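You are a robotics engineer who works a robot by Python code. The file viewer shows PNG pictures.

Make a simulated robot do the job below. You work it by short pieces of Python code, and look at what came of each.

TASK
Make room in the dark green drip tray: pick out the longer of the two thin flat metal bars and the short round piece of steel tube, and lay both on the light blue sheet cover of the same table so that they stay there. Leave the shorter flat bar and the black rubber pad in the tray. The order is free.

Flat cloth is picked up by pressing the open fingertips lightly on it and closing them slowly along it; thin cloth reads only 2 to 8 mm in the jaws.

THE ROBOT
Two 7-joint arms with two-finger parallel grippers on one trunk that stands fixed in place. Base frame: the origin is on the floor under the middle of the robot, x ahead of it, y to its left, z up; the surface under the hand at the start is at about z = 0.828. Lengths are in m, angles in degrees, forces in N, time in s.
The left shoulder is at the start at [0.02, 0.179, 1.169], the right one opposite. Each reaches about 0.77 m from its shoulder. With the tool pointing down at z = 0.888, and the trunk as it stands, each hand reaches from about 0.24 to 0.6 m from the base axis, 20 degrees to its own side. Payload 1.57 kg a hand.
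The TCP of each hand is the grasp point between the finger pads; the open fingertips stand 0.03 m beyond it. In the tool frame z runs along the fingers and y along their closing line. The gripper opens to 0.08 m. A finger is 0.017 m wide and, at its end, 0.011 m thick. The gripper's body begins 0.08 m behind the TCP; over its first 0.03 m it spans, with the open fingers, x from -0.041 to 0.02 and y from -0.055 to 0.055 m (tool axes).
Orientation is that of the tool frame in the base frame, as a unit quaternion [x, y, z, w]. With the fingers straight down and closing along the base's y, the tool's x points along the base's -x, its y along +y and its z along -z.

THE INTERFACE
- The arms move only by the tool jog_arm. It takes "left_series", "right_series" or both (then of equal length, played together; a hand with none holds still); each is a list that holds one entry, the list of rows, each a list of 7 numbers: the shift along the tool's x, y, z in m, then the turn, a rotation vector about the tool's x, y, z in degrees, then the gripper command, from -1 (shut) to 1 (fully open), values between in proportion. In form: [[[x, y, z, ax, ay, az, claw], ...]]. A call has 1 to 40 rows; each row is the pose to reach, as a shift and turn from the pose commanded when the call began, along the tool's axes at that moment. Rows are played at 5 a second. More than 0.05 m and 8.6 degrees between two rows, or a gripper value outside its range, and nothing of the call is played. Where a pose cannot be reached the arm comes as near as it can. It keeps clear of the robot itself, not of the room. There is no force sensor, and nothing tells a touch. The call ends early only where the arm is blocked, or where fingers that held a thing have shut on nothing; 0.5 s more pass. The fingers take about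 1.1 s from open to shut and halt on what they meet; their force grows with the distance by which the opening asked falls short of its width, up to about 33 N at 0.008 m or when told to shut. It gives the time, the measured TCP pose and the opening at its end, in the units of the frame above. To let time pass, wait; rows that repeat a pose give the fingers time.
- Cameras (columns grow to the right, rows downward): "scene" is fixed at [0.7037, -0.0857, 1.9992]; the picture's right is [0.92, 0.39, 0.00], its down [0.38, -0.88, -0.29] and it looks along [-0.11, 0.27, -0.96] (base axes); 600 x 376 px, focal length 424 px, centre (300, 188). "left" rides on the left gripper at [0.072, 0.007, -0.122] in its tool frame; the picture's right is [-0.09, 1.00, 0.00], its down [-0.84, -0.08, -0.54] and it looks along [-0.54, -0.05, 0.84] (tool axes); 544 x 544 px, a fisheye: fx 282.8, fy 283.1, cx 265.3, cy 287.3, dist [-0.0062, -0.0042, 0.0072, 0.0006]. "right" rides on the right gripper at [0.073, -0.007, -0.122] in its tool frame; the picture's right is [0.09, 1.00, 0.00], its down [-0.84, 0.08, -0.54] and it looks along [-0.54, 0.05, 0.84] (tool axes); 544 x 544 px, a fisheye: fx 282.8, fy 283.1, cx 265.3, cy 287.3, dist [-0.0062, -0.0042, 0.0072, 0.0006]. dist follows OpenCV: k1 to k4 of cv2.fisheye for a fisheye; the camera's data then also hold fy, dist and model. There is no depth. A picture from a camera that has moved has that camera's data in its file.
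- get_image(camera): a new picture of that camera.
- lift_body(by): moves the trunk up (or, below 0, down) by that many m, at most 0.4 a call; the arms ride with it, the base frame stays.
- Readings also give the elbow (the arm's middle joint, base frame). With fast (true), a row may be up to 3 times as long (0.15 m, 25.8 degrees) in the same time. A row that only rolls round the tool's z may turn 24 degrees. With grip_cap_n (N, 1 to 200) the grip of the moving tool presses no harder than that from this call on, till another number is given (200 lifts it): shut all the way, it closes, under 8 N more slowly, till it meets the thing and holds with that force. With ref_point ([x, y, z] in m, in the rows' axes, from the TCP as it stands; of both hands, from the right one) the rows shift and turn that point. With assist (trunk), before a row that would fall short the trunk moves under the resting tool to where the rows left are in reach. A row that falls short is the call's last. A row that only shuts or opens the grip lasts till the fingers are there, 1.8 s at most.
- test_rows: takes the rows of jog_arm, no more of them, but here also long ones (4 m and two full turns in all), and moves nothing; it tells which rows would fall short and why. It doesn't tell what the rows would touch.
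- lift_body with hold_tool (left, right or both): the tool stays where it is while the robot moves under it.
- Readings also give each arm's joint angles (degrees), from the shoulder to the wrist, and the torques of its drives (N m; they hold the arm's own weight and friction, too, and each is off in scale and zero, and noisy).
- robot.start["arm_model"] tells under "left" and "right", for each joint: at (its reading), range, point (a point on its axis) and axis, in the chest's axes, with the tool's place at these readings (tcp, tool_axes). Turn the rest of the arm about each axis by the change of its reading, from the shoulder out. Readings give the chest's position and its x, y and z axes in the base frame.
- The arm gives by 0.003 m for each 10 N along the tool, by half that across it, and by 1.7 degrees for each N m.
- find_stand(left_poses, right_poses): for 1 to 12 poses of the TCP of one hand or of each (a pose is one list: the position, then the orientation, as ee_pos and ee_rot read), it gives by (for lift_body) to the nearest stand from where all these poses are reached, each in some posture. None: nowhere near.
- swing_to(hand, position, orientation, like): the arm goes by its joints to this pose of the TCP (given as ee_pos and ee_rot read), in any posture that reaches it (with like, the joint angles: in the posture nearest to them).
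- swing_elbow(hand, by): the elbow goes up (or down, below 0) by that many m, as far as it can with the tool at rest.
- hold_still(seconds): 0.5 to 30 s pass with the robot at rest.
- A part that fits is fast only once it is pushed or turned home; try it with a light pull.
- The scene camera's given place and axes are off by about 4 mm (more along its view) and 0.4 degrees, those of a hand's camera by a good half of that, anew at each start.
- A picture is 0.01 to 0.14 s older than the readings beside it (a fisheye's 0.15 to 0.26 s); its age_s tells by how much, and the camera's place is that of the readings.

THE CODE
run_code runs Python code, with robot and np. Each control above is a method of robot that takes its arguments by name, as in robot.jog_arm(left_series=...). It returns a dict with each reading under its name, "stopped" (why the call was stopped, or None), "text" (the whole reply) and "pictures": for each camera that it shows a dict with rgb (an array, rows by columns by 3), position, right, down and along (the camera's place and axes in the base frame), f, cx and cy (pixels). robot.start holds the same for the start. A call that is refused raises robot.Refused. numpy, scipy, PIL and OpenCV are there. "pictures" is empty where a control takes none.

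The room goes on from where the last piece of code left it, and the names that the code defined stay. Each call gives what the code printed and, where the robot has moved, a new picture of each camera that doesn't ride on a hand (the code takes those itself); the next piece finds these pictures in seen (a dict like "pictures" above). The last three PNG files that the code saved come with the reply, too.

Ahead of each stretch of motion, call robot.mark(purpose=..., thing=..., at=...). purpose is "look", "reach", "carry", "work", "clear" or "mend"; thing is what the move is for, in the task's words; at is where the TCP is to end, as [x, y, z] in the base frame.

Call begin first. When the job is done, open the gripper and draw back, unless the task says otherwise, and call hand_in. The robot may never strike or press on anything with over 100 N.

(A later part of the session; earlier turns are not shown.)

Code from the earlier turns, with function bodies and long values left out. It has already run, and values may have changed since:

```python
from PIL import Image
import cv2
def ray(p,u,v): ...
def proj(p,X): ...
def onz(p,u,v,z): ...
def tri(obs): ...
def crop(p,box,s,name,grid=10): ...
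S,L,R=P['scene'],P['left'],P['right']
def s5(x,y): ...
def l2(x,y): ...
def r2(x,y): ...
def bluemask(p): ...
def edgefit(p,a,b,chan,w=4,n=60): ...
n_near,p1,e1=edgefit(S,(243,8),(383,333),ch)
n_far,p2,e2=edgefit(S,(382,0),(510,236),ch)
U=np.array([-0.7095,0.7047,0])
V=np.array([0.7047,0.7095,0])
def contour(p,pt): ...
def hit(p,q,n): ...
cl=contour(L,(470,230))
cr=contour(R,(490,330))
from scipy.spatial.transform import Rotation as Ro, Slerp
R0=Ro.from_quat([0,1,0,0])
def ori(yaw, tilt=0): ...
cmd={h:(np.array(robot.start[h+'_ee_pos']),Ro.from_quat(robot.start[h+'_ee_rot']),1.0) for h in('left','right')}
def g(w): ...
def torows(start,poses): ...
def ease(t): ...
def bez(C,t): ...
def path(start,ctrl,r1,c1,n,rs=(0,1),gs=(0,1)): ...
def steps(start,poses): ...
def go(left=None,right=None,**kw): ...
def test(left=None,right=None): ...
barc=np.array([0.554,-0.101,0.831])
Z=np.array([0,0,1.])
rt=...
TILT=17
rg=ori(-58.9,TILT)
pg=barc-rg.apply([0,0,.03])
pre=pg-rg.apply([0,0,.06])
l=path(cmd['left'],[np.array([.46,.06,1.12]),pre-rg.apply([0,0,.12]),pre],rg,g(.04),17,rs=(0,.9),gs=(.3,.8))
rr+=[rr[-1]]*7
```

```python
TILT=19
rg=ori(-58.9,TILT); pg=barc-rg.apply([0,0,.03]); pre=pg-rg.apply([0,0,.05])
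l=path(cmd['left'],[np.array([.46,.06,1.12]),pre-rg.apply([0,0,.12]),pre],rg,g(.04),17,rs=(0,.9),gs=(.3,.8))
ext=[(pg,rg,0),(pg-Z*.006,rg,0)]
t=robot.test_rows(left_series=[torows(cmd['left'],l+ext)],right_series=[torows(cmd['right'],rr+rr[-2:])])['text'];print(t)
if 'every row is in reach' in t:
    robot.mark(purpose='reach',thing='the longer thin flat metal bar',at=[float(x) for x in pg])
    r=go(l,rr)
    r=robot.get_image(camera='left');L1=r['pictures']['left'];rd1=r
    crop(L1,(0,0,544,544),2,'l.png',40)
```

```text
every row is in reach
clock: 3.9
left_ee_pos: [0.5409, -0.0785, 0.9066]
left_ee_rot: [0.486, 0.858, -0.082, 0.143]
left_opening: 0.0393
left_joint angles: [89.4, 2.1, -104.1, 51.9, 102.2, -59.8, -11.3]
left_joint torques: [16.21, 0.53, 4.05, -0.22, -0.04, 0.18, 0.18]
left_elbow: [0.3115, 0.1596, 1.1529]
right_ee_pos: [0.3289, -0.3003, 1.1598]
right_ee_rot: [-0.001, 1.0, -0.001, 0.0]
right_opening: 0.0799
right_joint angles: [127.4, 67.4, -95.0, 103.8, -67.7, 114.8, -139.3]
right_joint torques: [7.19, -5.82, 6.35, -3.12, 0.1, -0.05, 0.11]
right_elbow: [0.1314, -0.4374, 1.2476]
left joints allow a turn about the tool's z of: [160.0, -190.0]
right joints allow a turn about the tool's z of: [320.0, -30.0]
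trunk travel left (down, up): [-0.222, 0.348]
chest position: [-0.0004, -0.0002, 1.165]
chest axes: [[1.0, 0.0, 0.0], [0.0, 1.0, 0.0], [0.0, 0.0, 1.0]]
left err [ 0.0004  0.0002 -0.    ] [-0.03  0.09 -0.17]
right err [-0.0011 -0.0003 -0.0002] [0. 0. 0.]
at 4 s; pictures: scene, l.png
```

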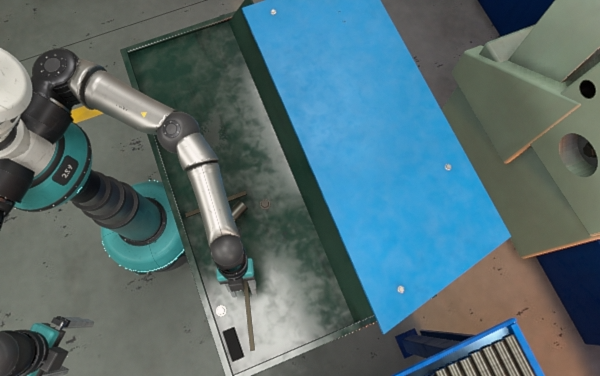

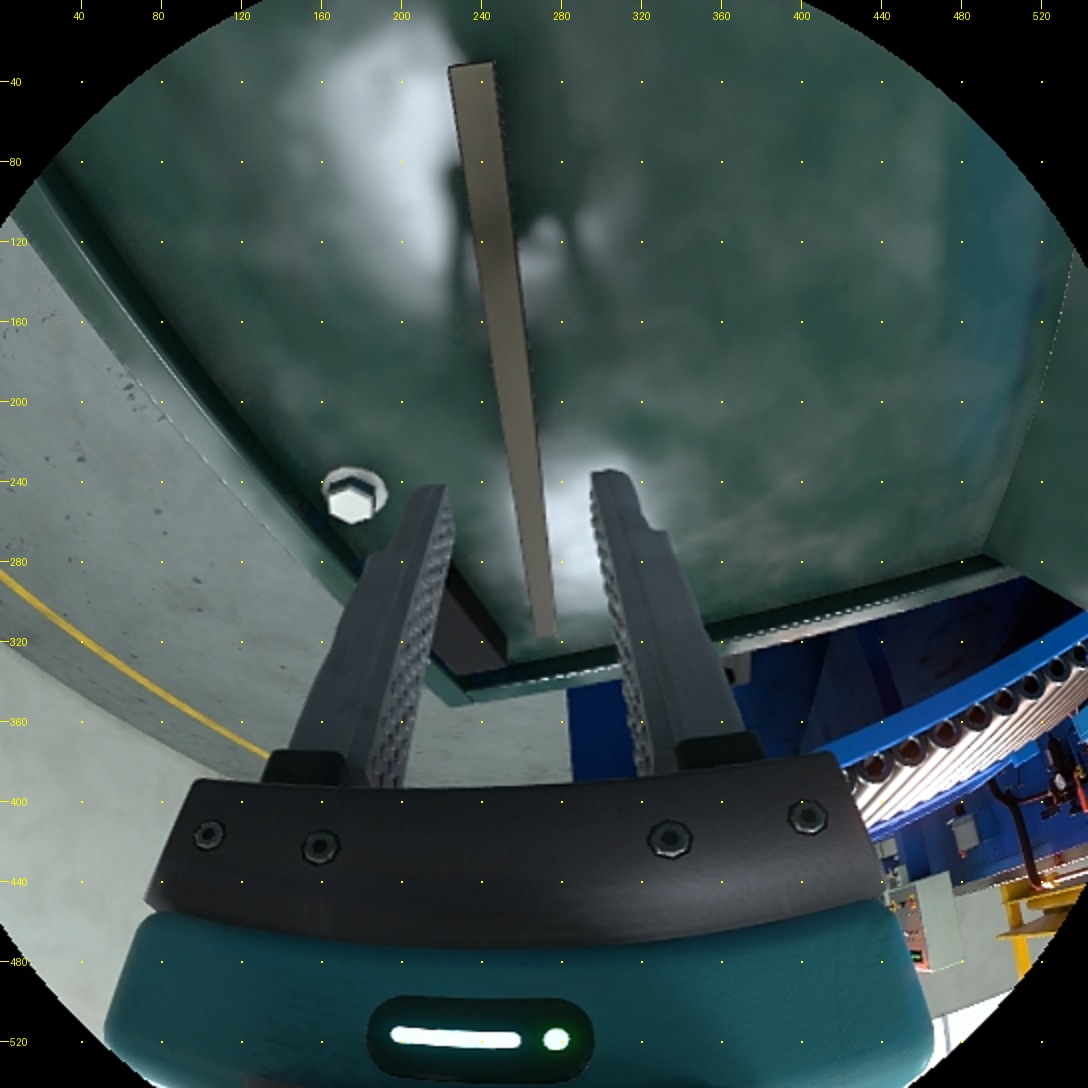

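```python
r=robot.get_image(camera='left');L1=r['pictures']['left'];rd1=r
r=robot.get_image(camera='right');R1=r['pictures']['right']
crop(L1,(150,220,340,330),7,'l.png',10)
crop(L1,(200,10,280,70),10,'s.png',10)
crop(R1,(250,120,500,380),5,'r.png',10)
A=tri([s5(463,503),(L,145.5,233.3),(R,295,226.5),(L1,234.7,31.5)]);B=tri([s5(513,1002),(L,86.3,295.5),(L1,271,317)]);print(A,B)
for z in(.830,.833,.836):
    a=onz(L1,234.7,31.5,z);b=onz(L1,271,317,z);print(z,a,b,(a+b)/2,np.linalg.norm(a-b),np.degrees(np.arctan2(*(b-a)[1::-1])),np.linalg.norm(onz(L1,223.5,33,z)-onz(L1,246,30,z)))
pe=np.array(rd1['left_ee_pos']);re=Ro.from_quat(rd1['left_ee_rot'])
for y in(-.02,.02):
  for x in (.0085,0,-.0085): print(x,y,proj(L1,pe+re.apply([x,y,.03])))
```

```text
(array([0.485 , 0.0116, 0.8387]), [0.005, 0.0037, 0.0016, 0.0044]) (array([ 0.62  , -0.2145,  0.8315]), [0.0042, 0.0028, 0.0026])
0.83 [0.48118519 0.01438187 0.83      ] [ 0.61808133 -0.21569816  0.83      ] [ 0.54963326 -0.10065814  0.83      ] 0.26772629947172844 -59.24762758141486 0.011750369757264434
0.833 [0.48137531 0.01445026 0.833     ] [ 0.61581957 -0.21150894  0.833     ] [ 0.54859744 -0.09852934  0.833     ] 0.26293120157074223 -59.24762758141486 0.011539915373552274
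0.836 [0.48156543 0.01451864 0.836     ] [ 0.61355782 -0.20731972  0.836     ] [ 0.54756162 -0.09640054  0.836     ] 0.2581361036697561 -59.24762758141487 0.011329460989840019
Traceback (most recent call last):
  File "code8", line 10, in <module>
    pe=np.array(rd1['left_ee_pos']);re=Ro.from_quat(rd1['left_ee_rot'])
                ~~~^^^^^^^^^^^^^^^
KeyError: 'left_ee_pos'
at 4 s; pictures: l.png, s.png, r.png
```

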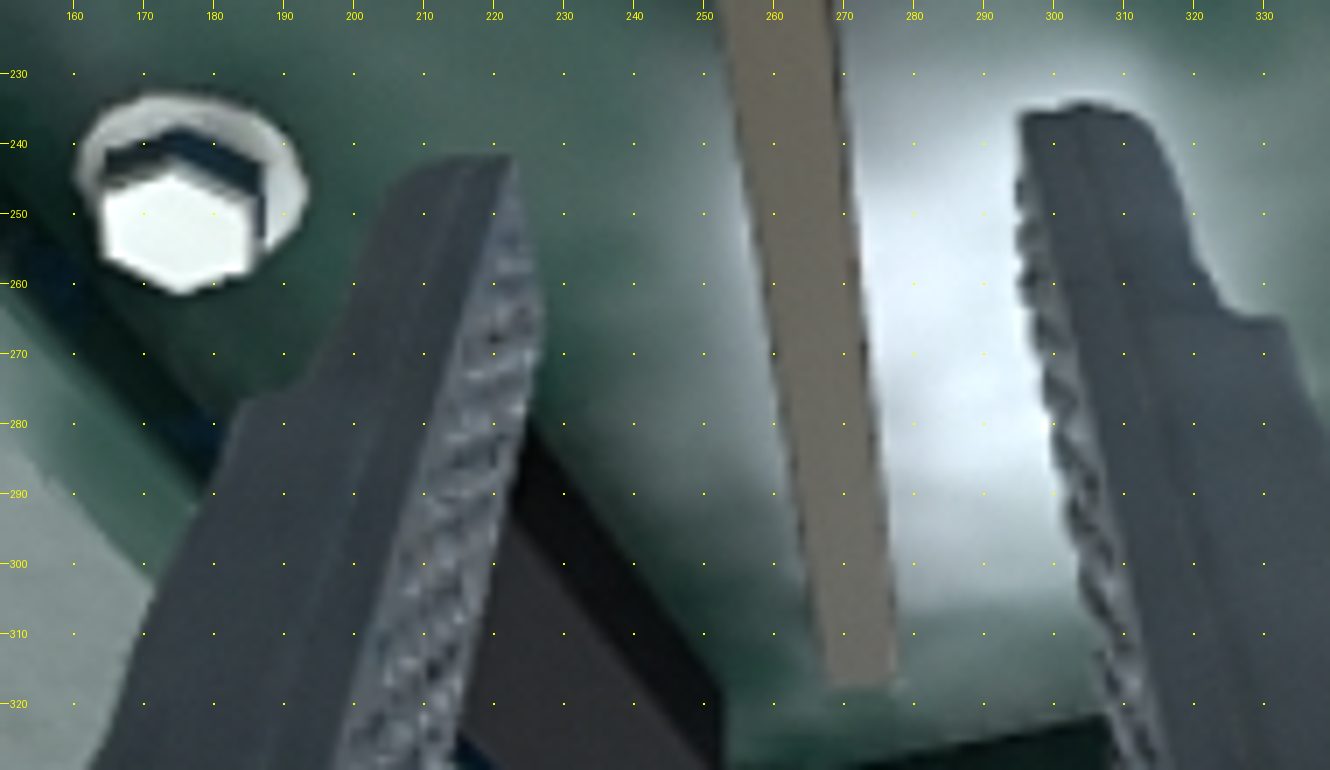

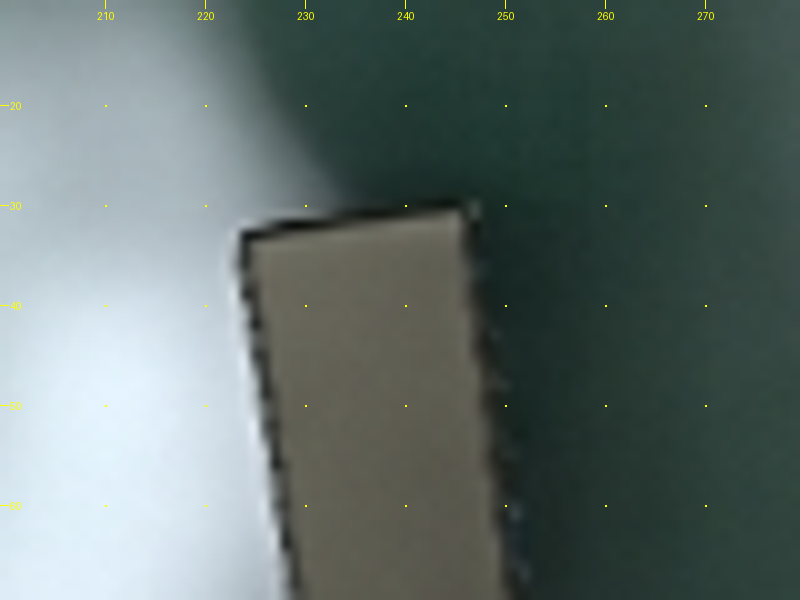

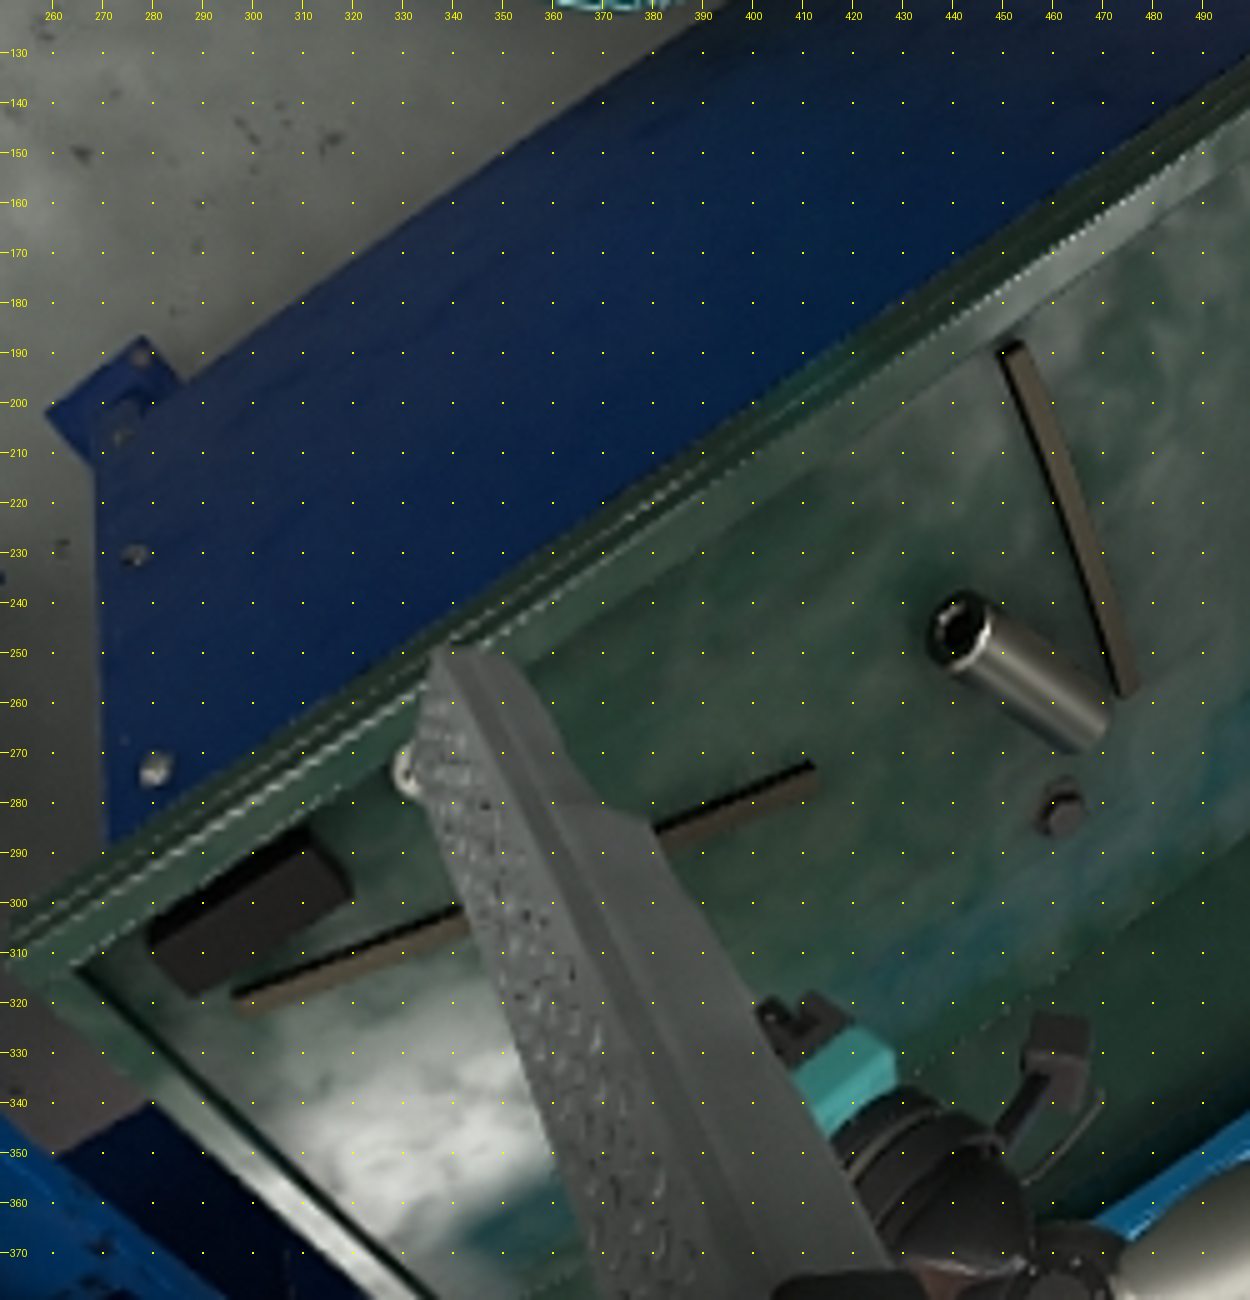

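```python
from scipy.optimize import least_squares
for p,n in((S,'S'),(L,'L'),(L1,'L'),(R,'R'),(R1,'R')):p['cam']=n
OBS={
'barA':[s5(463,503),(L,145.5,233.3),(R,295,226.5),(L1,235,32),(R1,412.5,275)],
'barB':[s5(513,1002),(L,86.3,295.5),(L1,272.5,317.5),(R1,297.3,321.5)],
'b2top':[(L1,174.7,252.7),(L,85.6,251),(R,198,228.2)],
'b2wash':[(L1,176.7,245.5),(L,87.2,249.8),(R,198.2,226.8),s5(355,802)],
'b1top':[(L,214.3,225.5),(R,372.7,238),(R1,461.8,283),s5(575,268)],
'shN':[(L,138,138.4),(R,328.2,117.7),(R1,452.7,189.8)],
'shF':[(L,214.3,192.3),(R,386.2,205.3),(R1,475,258.3),s5(481,215)],
'tube':[s5(411,332),(L,171,198.5),(R,347.3,198.7),(R1,454,255)],
'cb':[(S,273,11.5),(L,509.3,132.8)],
'cc':[(S,241.8,8.3),(L,501,77.3)],
}
def corr(p,x):
    i='SLR'.index(p['cam']);d=x[6*i:6*i+6]
    M=np.array([p['right'],p['down'],p['along']]).T
    M2=M@Ro.from_rotvec(d[3:]).as_matrix()
    q=dict(p);q['position']=p['position']+M@d[:3];q['right'],q['down'],q['along']=M2.T
    return q
def ctrpts(p,a,b,w=3):
    return edgefit(p,a,b,p['rgb'][...,2].astype(float),w=w,n=3)[1]
LINES={'near':[(S,q) for q in p1[::12]]+[(L,q) for q in ctrpts(L,(489,90.5),(463,118),2)]+[(L,q) for q in ctrpts(L,(386,195),(360,221),2)]+[(R,q) for q in ctrpts(R,(530,252),(503,275),2)]+[(R,q) for q in ctrpts(R,(447,315),(419,334),2)],
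 'far':[(S,q) for q in p2[::12]]+[(L,q) for q in ctrpts(L,(496,303.5),(523,276.5))]+[(R,q) for q in ctrpts(R,(510,371),(540,348))]}
PE1=np.array([0.5409,-0.0785,0.9066]);RE1=Ro.from_quat([0.486,0.858,-0.082,0.143])
for y in(-.01965,.01965):
  for x_ in (.0085,-.0085): print(x_,y,proj(L1,PE1+RE1.apply([x_,y,.03])))
def bundle(verbose=True):
    names=list(OBS)
    x0=np.r_[np.zeros(18),[.599,.955,.994,.955,0],np.concatenate([tri(OBS[n])[0] for n in names])]
    def res(x):
        out=[];C={}
        def c(p):
            if id(p) not in C:C[id(p)]=corr(p,x)
            return C[id(p)]
        for i,n in enumerate(names):
            X=x[23+3*i:26+3*i]
            for p,u,v in OBS[n]:
                dist=np.linalg.norm(X-p['position'])
                out+=list((proj(c(p),X)-[u,v])/np.hypot(.5,.0004/dist*p['f']))
        Vv=Ro.from_rotvec([0,0,x[22]]).apply(V);Uu=np.cross(Z,Vv)
        for k,(vv,zz) in(('near',x[18:20]),('far',x[20:22])):
            for p,q in LINES[k]:
                o,d=ray(c(p),*q);n=np.cross(Vv*vv+Z*zz-o,Uu);n/=np.linalg.norm(n);out.append(d@n*p['f']/.8)
        sg=np.r_[.003,.003,.006,[.005]*3,[.0018]*3,[.003]*3,[.0018]*3,[.003]*3]
        out+=list(x[:18]/sg)
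        return np.array(out)
    s=least_squares(res,x0);cov=np.sqrt(np.diag(np.linalg.inv(s.jac.T@s.jac)))
    print('rms',np.sqrt(np.mean(s.fun**2)),abs(s.fun).max());print(s.x[:18].reshape(3,6).round(4));print('cover',s.x[18:23].round(4),cov[18:23].round(4))
    PT={}
    for i,n in enumerate(names):PT[n]=s.x[23+3*i:26+3*i];print(n,PT[n].round(4),cov[23+3*i:26+3*i].round(4))
    return s.x,PT
XC,PT=bundle()
for y in(-.01965,.01965):
  for x_ in (.0085,-.0085): print(x_,y,proj(corr(L1,XC),PE1+RE1.apply([x_,y,.03])))
for z in (0,.004,.005,.006):
    q=PT['barA']*.9+PT['barB']*.1+np.array([-.856,-.516,0])*.0057-Z*z
    print(z,proj(corr(R1,XC),q))
crop(R1,(375,262,425,298),20,'r.png',2)
```

```text
0.0085 -0.01965 [229.21358666 242.72083021]
-0.0085 -0.01965 [233.36525908 268.00493714]
0.0085 0.01965 [296.49109931 237.06402621]
-0.0085 0.01965 [297.58444195 262.88350598]
rms 0.48608606190923687 1.6896971048487042
[[ 0.0001 -0.0001  0.0003  0.0029 -0.      0.0033]
 [ 0.003   0.0003  0.0027 -0.0009  0.0038 -0.0012]
 [-0.0008 -0.0008 -0.0023  0.0013  0.0044 -0.0028]]
cover [ 0.6023  0.9557  0.9971  0.9529 -0.0054] [0.0017 0.0024 0.0036 0.0033 0.0031]
barA [0.486  0.0135 0.8341] [0.0011 0.001  0.0021]
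barB [ 0.6204 -0.2076  0.835 ] [0.0012 0.0014 0.0018]
b2top [ 0.5023 -0.1503  0.8378] [0.0011 0.0017 0.0023]
b2wash [ 0.5026 -0.1514  0.8288] [0.001  0.0015 0.0022]
b1top [0.489  0.158  0.8346] [0.0013 0.0012 0.0023]
shN [0.298  0.0413 0.8348] [0.0012 0.0011 0.0021]
shF [0.4251 0.1677 0.8331] [0.0013 0.0012 0.0023]
tube [0.4219 0.0888 0.8477] [0.0012 0.0011 0.0022]
cb [0.2932 0.6744 0.9579] [0.002  0.0055 0.0055]
cc [0.2025 0.6506 0.9561] [0.003  0.007  0.0073]
0.0085 -0.01965 [222.40890765 241.28508269]
-0.0085 -0.01965 [226.8324547  266.97218514]
0.0085 0.01965 [290.70074624 235.4727753 ]
-0.0085 0.01965 [292.00412633 261.78485477]
0 [401.48887135 277.50463186]
0.004 [400.73151744 276.48270164]
0.005 [400.5432072  276.22900819]
0.006 [400.35530663 275.97602565]
at 4 s; pictures: r.png
```

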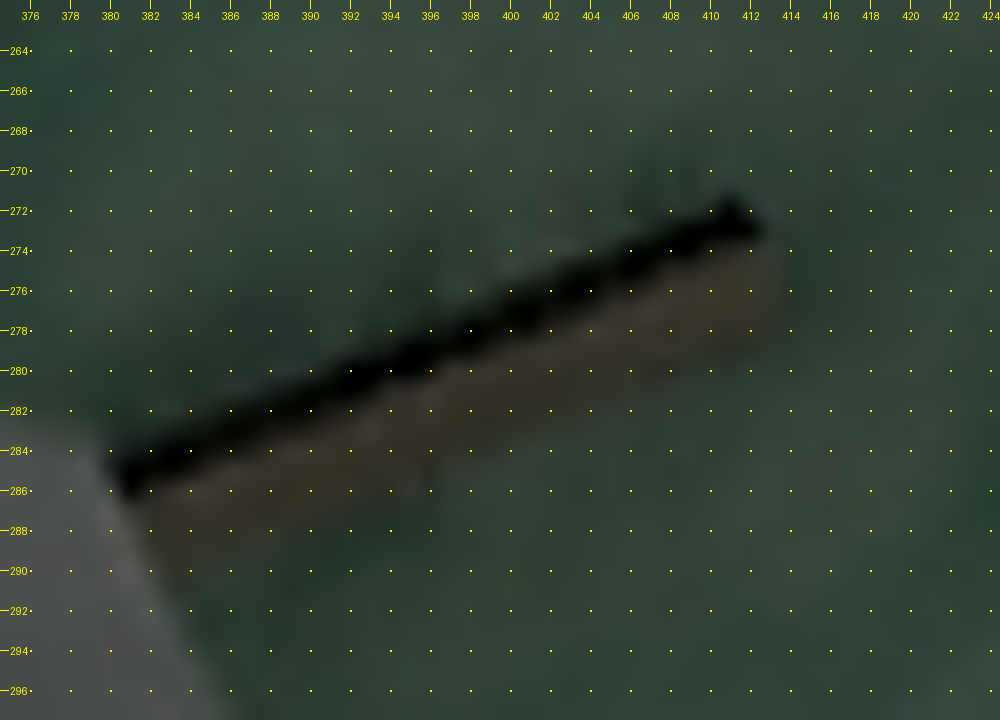

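```python
rg=ori(-58.8,TILT)
tip=np.array([0.5535,-0.0992,0.8314]); pg=tip-rg.apply([0,0,.03])
robot.mark(purpose='reach',thing='the longer thin flat metal bar',at=[float(x) for x in pg])
l=path(cmd['left'],[pg-rg.apply([0,0,.025]),pg],rg,g(.03),6,gs=(0,.6))
l+=[(pg,rg,-1)]
rb=go(l)
L2=robot.get_image(camera='left')['pictures']['left'];L2['cam']='L'
R2=robot.get_image(camera='right')['pictures']['right'];R2['cam']='R'
crop(L2,(0,0,544,544),2,'l.png',40)
```

```text
clock: 6.2
left_ee_pos: [0.5493, -0.092, 0.8616]
left_ee_rot: [0.486, 0.858, -0.083, 0.143]
left_opening: 0.0117
left_joint angles: [82.3, -4.9, -103.1, 38.1, 101.2, -58.2, -18.2]
left_joint torques: [15.66, -0.08, 3.02, -0.4, 0.05, 0.17, 0.18]
left_elbow: [0.3028, 0.1287, 1.1191]
right_ee_pos: [0.3289, -0.3003, 1.1599]
right_ee_rot: [-0.001, 1.0, -0.001, 0.0]
right_opening: 0.0799
right_joint angles: [127.4, 67.4, -95.0, 103.8, -67.7, 114.8, -139.3]
right_joint torques: [7.74, -5.15, 6.44, -3.29, 0.06, -0.07, 0.05]
right_elbow: [0.1314, -0.4374, 1.2476]
left joints allow a turn about the tool's z of: [150.0, -190.0]
trunk travel left (down, up): [-0.222, 0.348]
chest position: [-0.0004, -0.0002, 1.165]
chest axes: [[1.0, 0.0, 0.0], [0.0, 1.0, 0.0], [0.0, 0.0, 1.0]]
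left err [ 0.0009 -0.0012  0.0018] [-0.13  0.15 -0.29]
right err [-0.0011 -0.0003 -0.0001] [0. 0. 0.]
at 6 s; pictures: scene, l.png
```

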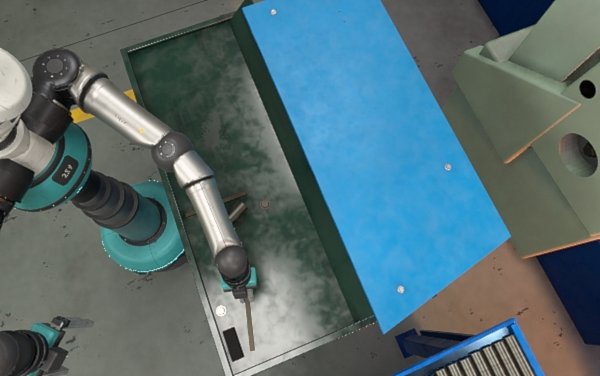

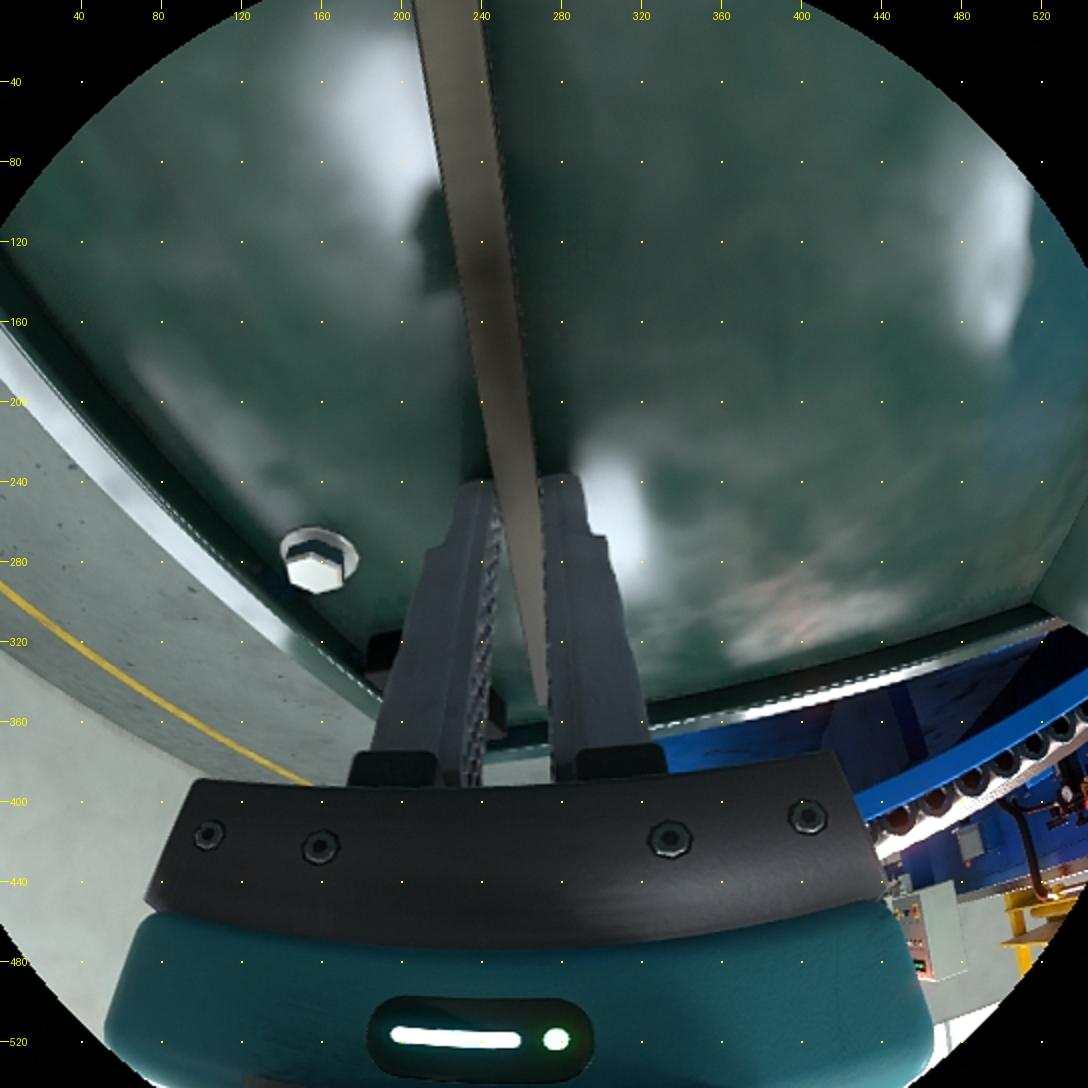

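```python
rp=ori(-30,TILT); tipp=U*-.07+V*.70+Z*(0.8332+0.955-0.8285); pp=tipp-rp.apply([0,0,.03])
print(pp)
up=np.array([0.535,-0.03,1.02])
l=path(cmd['left'],[pg+Z*.10,up],ori(-55,TILT),-1,9,rs=(.4,1))
l2_=path(l[-1],[np.array([.51,.08,1.08]),pp+[-.02,-.05,.12],pp+Z*.03],rp,-1,18)
print(steps(cmd['left'],l+l2_));test(l+l2_+[(pp,rp,-1)])
robot.mark(purpose='carry',thing='the longer thin flat metal bar',at=[float(x) for x in pp])
rb=go(l)
L3=robot.get_image(camera='left')['pictures']['left'];L3['cam']='L'
crop(L3,(0,0,544,544),2,'l.png',40)
```

```text
[0.53449649 0.45220452 0.98806556]
(np.float64(0.04211293077731238), np.float64(2.074759945130313))
every row is in reach
clock: 8.3
left_ee_pos: [0.5363, -0.0299, 1.0202]
left_ee_rot: [0.456, 0.874, -0.077, 0.148]
left_opening: 0.0
left_joint angles: [101.2, 13.1, -99.6, 65.0, 104.3, -69.1, -4.6]
left_joint torques: [14.59, -0.06, 5.08, -1.21, 0.1, 0.05, 0.12]
left_elbow: [0.3013, 0.2182, 1.2201]
right_ee_pos: [0.329, -0.3003, 1.1598]
right_ee_rot: [-0.001, 1.0, -0.001, 0.0]
right_opening: 0.0799
right_joint angles: [127.1, 67.7, -95.1, 104.3, -67.9, 114.4, -139.3]
right_joint torques: [7.08, -5.01, 6.3, -2.72, 0.08, -0.09, 0.1]
right_elbow: [0.1308, -0.4388, 1.2458]
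left joints allow a turn about the tool's z of: [160.0, -180.0]
trunk travel left (down, up): [-0.222, 0.348]
chest position: [0.0001, 0.0007, 1.1674]
chest axes: [[1.0, 0.0, -0.0001], [0.0, 1.0, -0.0001], [0.0001, 0.0001, 1.0]]
stopped in row 9 (left hand): the held thing left the tool; the commanded pose is now the measured one
left err [0.0013 0.0001 0.0002] [-0.16 -0.14 -0.1 ]
right err [-0.001  -0.0003 -0.0002] [0. 0. 0.]
at 9 s; pictures: scene, l.png
```

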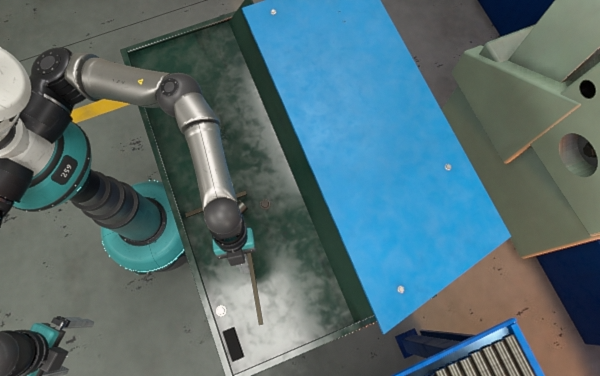

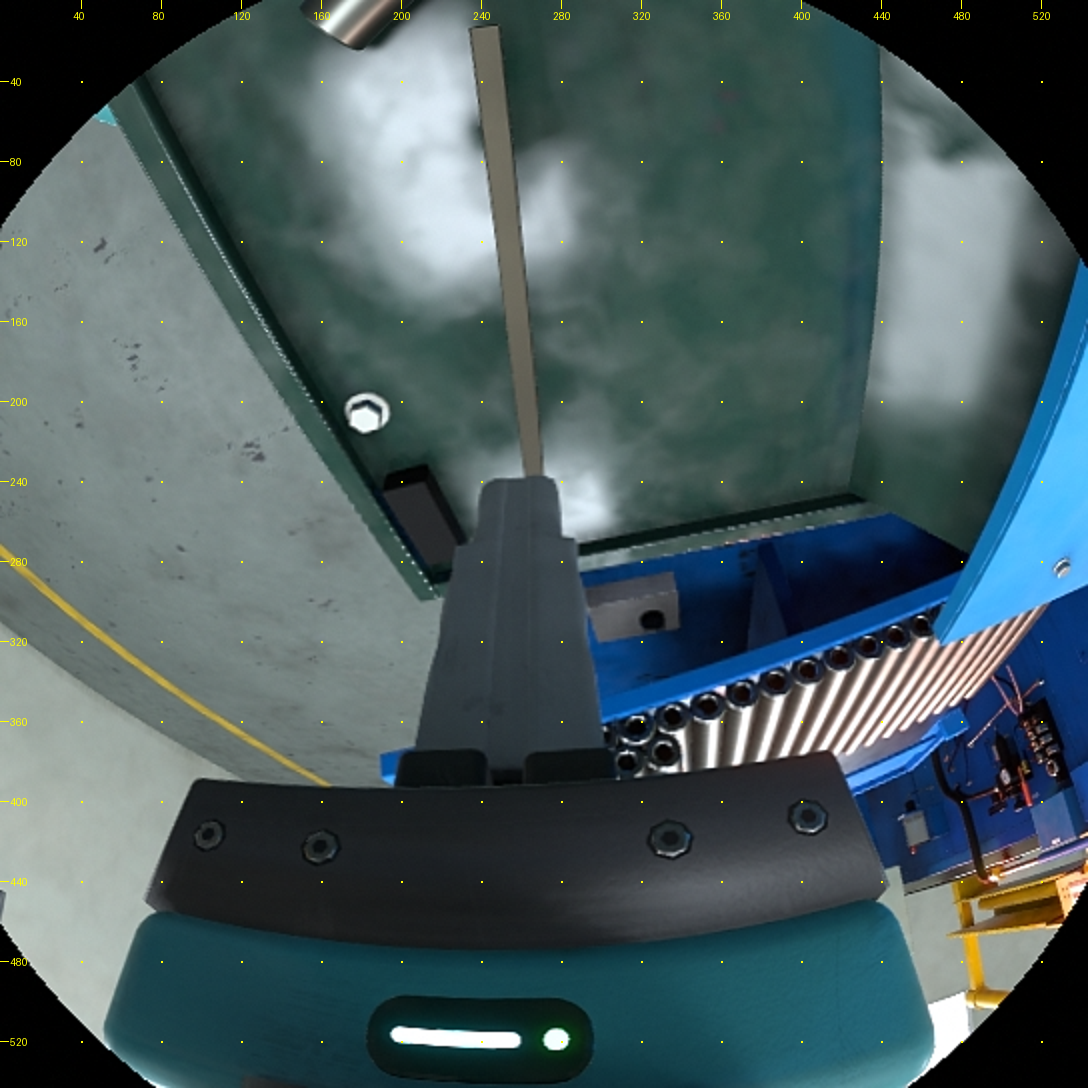

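```python
print(rb['stopped'])
cmd['left']=(np.array(rb['left_ee_pos']),Ro.from_quat(rb['left_ee_rot']),-1)
S3=robot.get_image(camera='scene')['pictures']['scene'];S3['cam']='S'
R3=robot.get_image(camera='right')['pictures']['right'];R3['cam']='R'
def sheet(items,name):
    ims=[]
    for p,box,s,gr in items: crop(p,box,s,'/tmp/_t.bmp',gr);ims.append(Image.open('/tmp/_t.bmp').copy())
    W=max(i.width for i in ims);H=max(i.height for i in ims);nc=2 if W>450 else 3
    o=Image.new('RGB',(W*nc,H*((len(ims)+nc-1)//nc)))
    for k,i in enumerate(ims):o.paste(i,(W*(k%nc),H*(k//nc)))
    o.save(name)
sheet([(L2,(130,250,190,305),10,10),(L3,(160,185,210,230),12,10),(L3,(140,0,260,60),5,10),(L3,(460,265,544,330),7,10)],'l.png')
crop(L2,(210,190,310,290),10,'s.png',10)
crop(R3,(250,170,500,350),5,'r.png',10)
```

```text
stopped in row 9 (left hand): the held thing left the tool; the commanded pose is now the measured one
at 9 s; pictures: l.png, s.png, r.png
```

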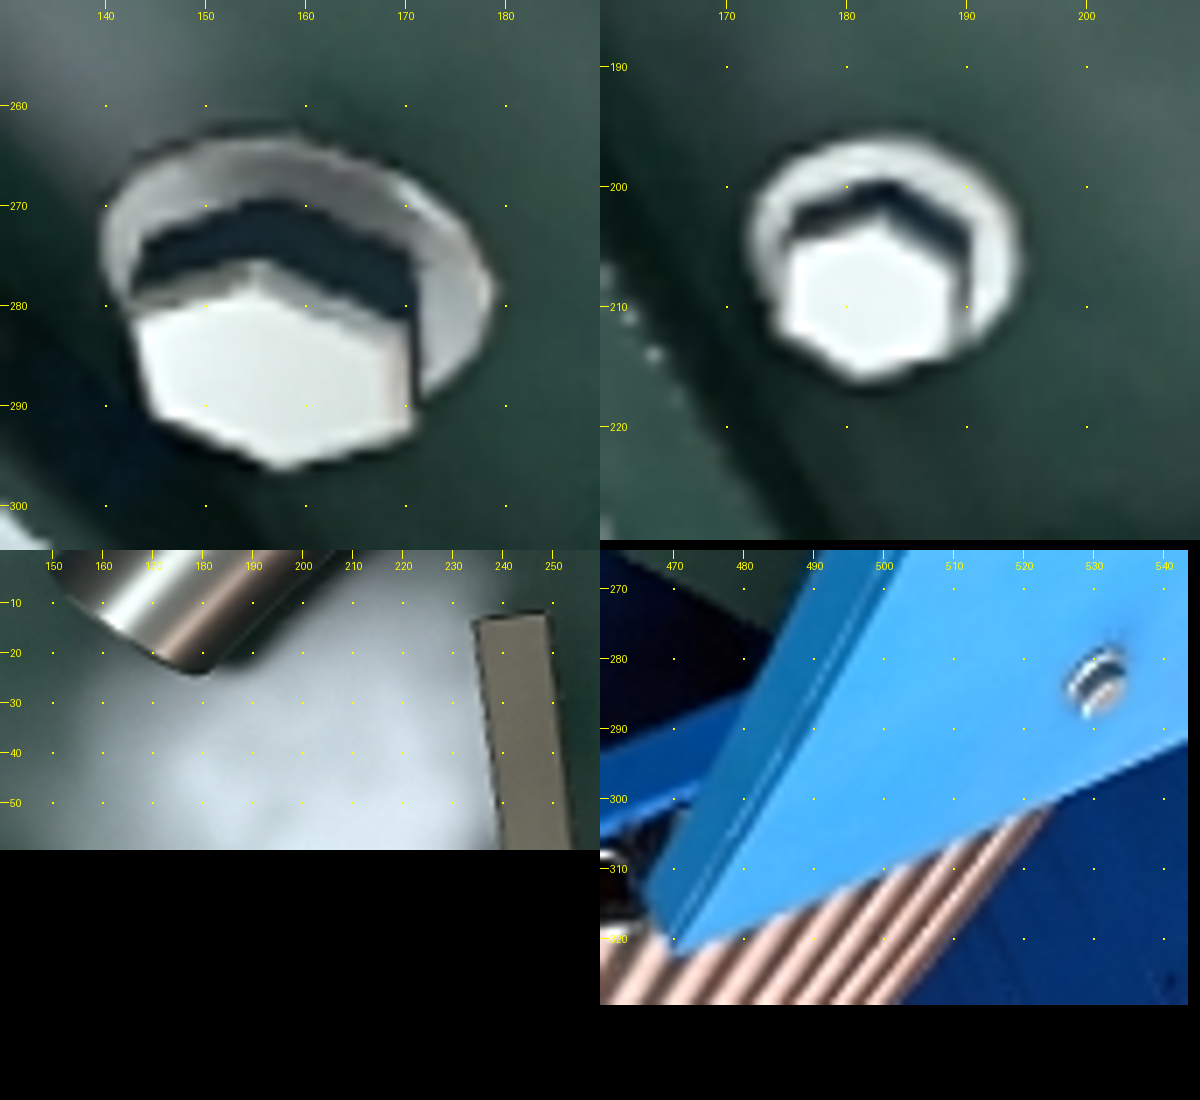

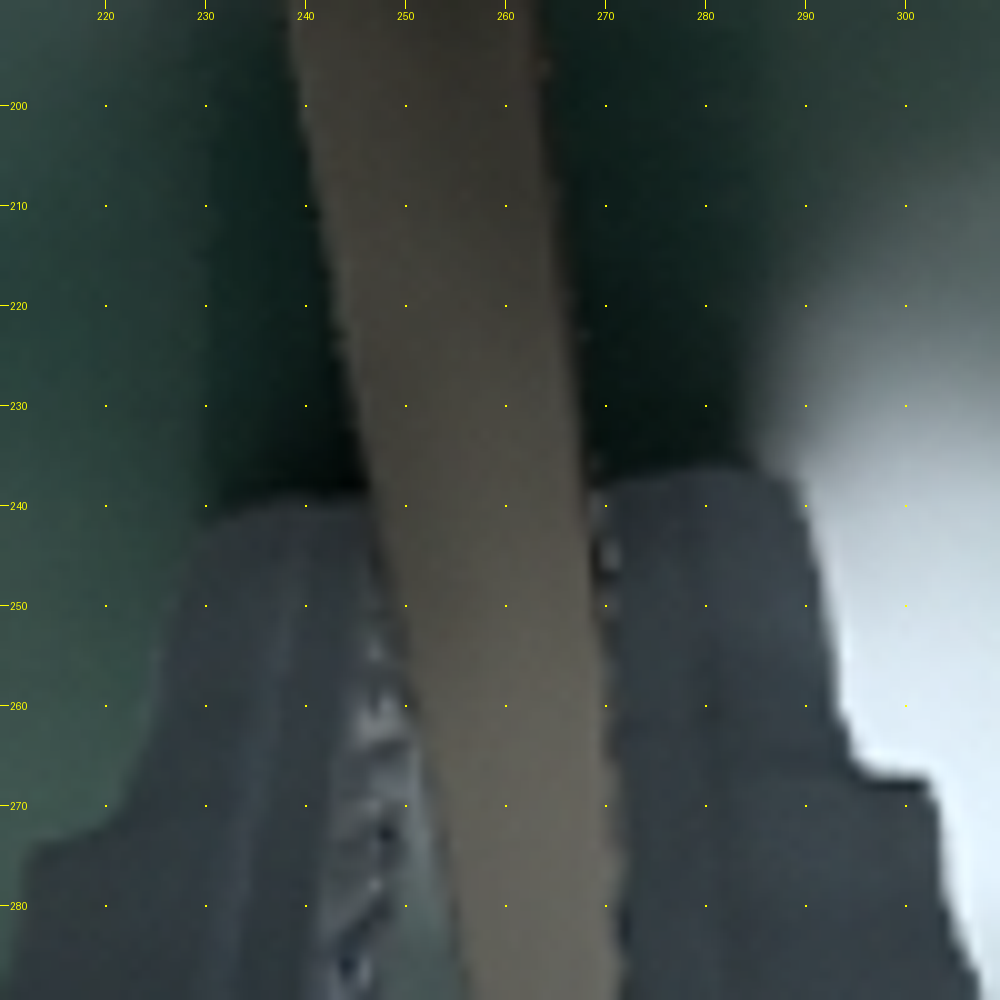

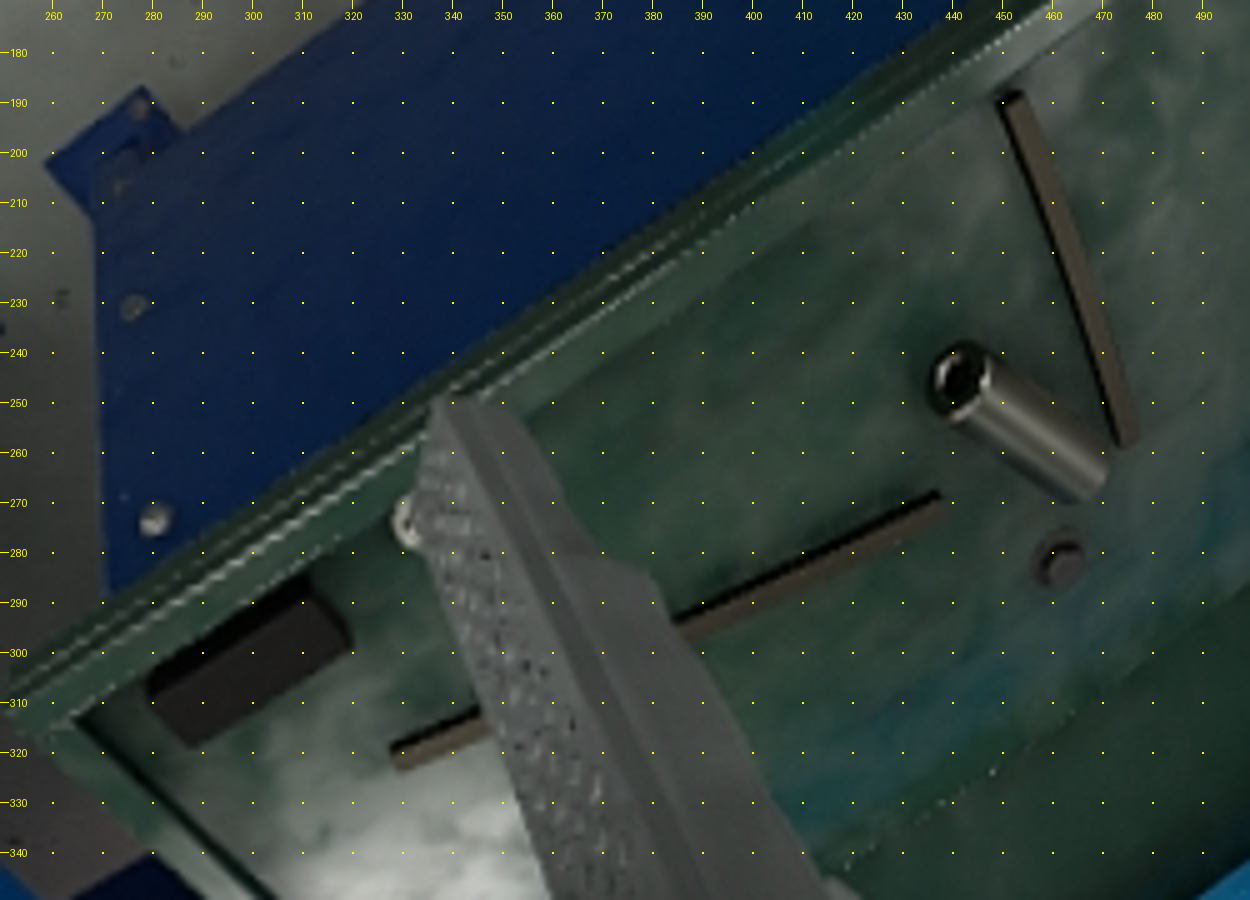

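```python
OBS['b2top']+=[(L2,156.1,287.2),(L3,182,209.5)]
OBS['b2wash']+=[(L2,159.2,277),(L3,183.3,205.5)]
OBS['cc2']=[(S,383.5,333.6),(L3,470.3,322.5)]
OBS['cb2']=[(S,400.4,289),(L3,531.3,285.3)]
OBS['barA2']=[(L3,241.6,12.7),(R3,438.2,270.8)]
XC,PT=bundle()
for y in(-.01965,.01965):
  for x_ in (.0085,-.0085): print(x_,y,proj(corr(L1,XC),PE1+RE1.apply([x_,y,.03])))
print(onz(corr(R3,XC),329,321.7,PT['barA2'][2]))
sheet([(L1,(470,256,510,296),14,10),(L2,(496,280,536,320),14,10),(L3,(404,226,444,266),14,10),(S3,(240,295,280,335),14,10)],'l.png')
crop(R2,(290,240,440,360),8,'r.png',10)
crop(L,(150,225,215,345),9,'s.png',10)
```

```text
rms 0.5819766174855007 1.7432808938716267
[[ 0.0004 -0.001   0.0004  0.0024 -0.0006  0.0021]
 [ 0.0024 -0.0005  0.0027 -0.0015  0.0045 -0.0001]
 [-0.0009 -0.0009 -0.0031  0.0017  0.0045 -0.0034]]
cover [ 0.6019  0.9559  0.9963  0.9534 -0.0049] [0.0017 0.0024 0.0035 0.0032 0.003 ]
barA [0.4855 0.0136 0.8339] [0.001 0.001 0.002]
barB [ 0.62   -0.2076  0.8345] [0.0012 0.0014 0.0018]
b2top [ 0.5024 -0.1513  0.837 ] [0.001  0.0014 0.0019]
b2wash [ 0.5026 -0.1521  0.8278] [0.001  0.0013 0.0019]
b1top [0.4884 0.158  0.8347] [0.0013 0.0011 0.0023]
shN [0.2973 0.0413 0.8346] [0.0011 0.0011 0.0021]
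shF [0.4245 0.1677 0.8331] [0.0012 0.0011 0.0023]
tube [0.4213 0.0889 0.8476] [0.0012 0.0011 0.0021]
cb [0.293  0.6726 0.9597] [0.0019 0.0052 0.0053]
cc [0.2028 0.6483 0.9584] [0.0028 0.0066 0.007 ]
cc2 [ 0.8966 -0.0419  0.9533] [0.0022 0.0016 0.002 ]
cb2 [0.8981 0.0681 0.9596] [0.0022 0.0016 0.002 ]
barA2 [0.465  0.071  0.8385] [0.0011 0.001  0.0025]
0.0085 -0.01965 [223.22225257 242.39863717]
-0.0085 -0.01965 [227.63794624 268.04657636]
0.0085 0.01965 [291.55421987 236.55712034]
-0.0085 0.01965 [292.82430395 262.81642423]
[ 0.61256156 -0.14128008  0.8384786 ]
at 9 s; pictures: l.png, r.png, s.png
```

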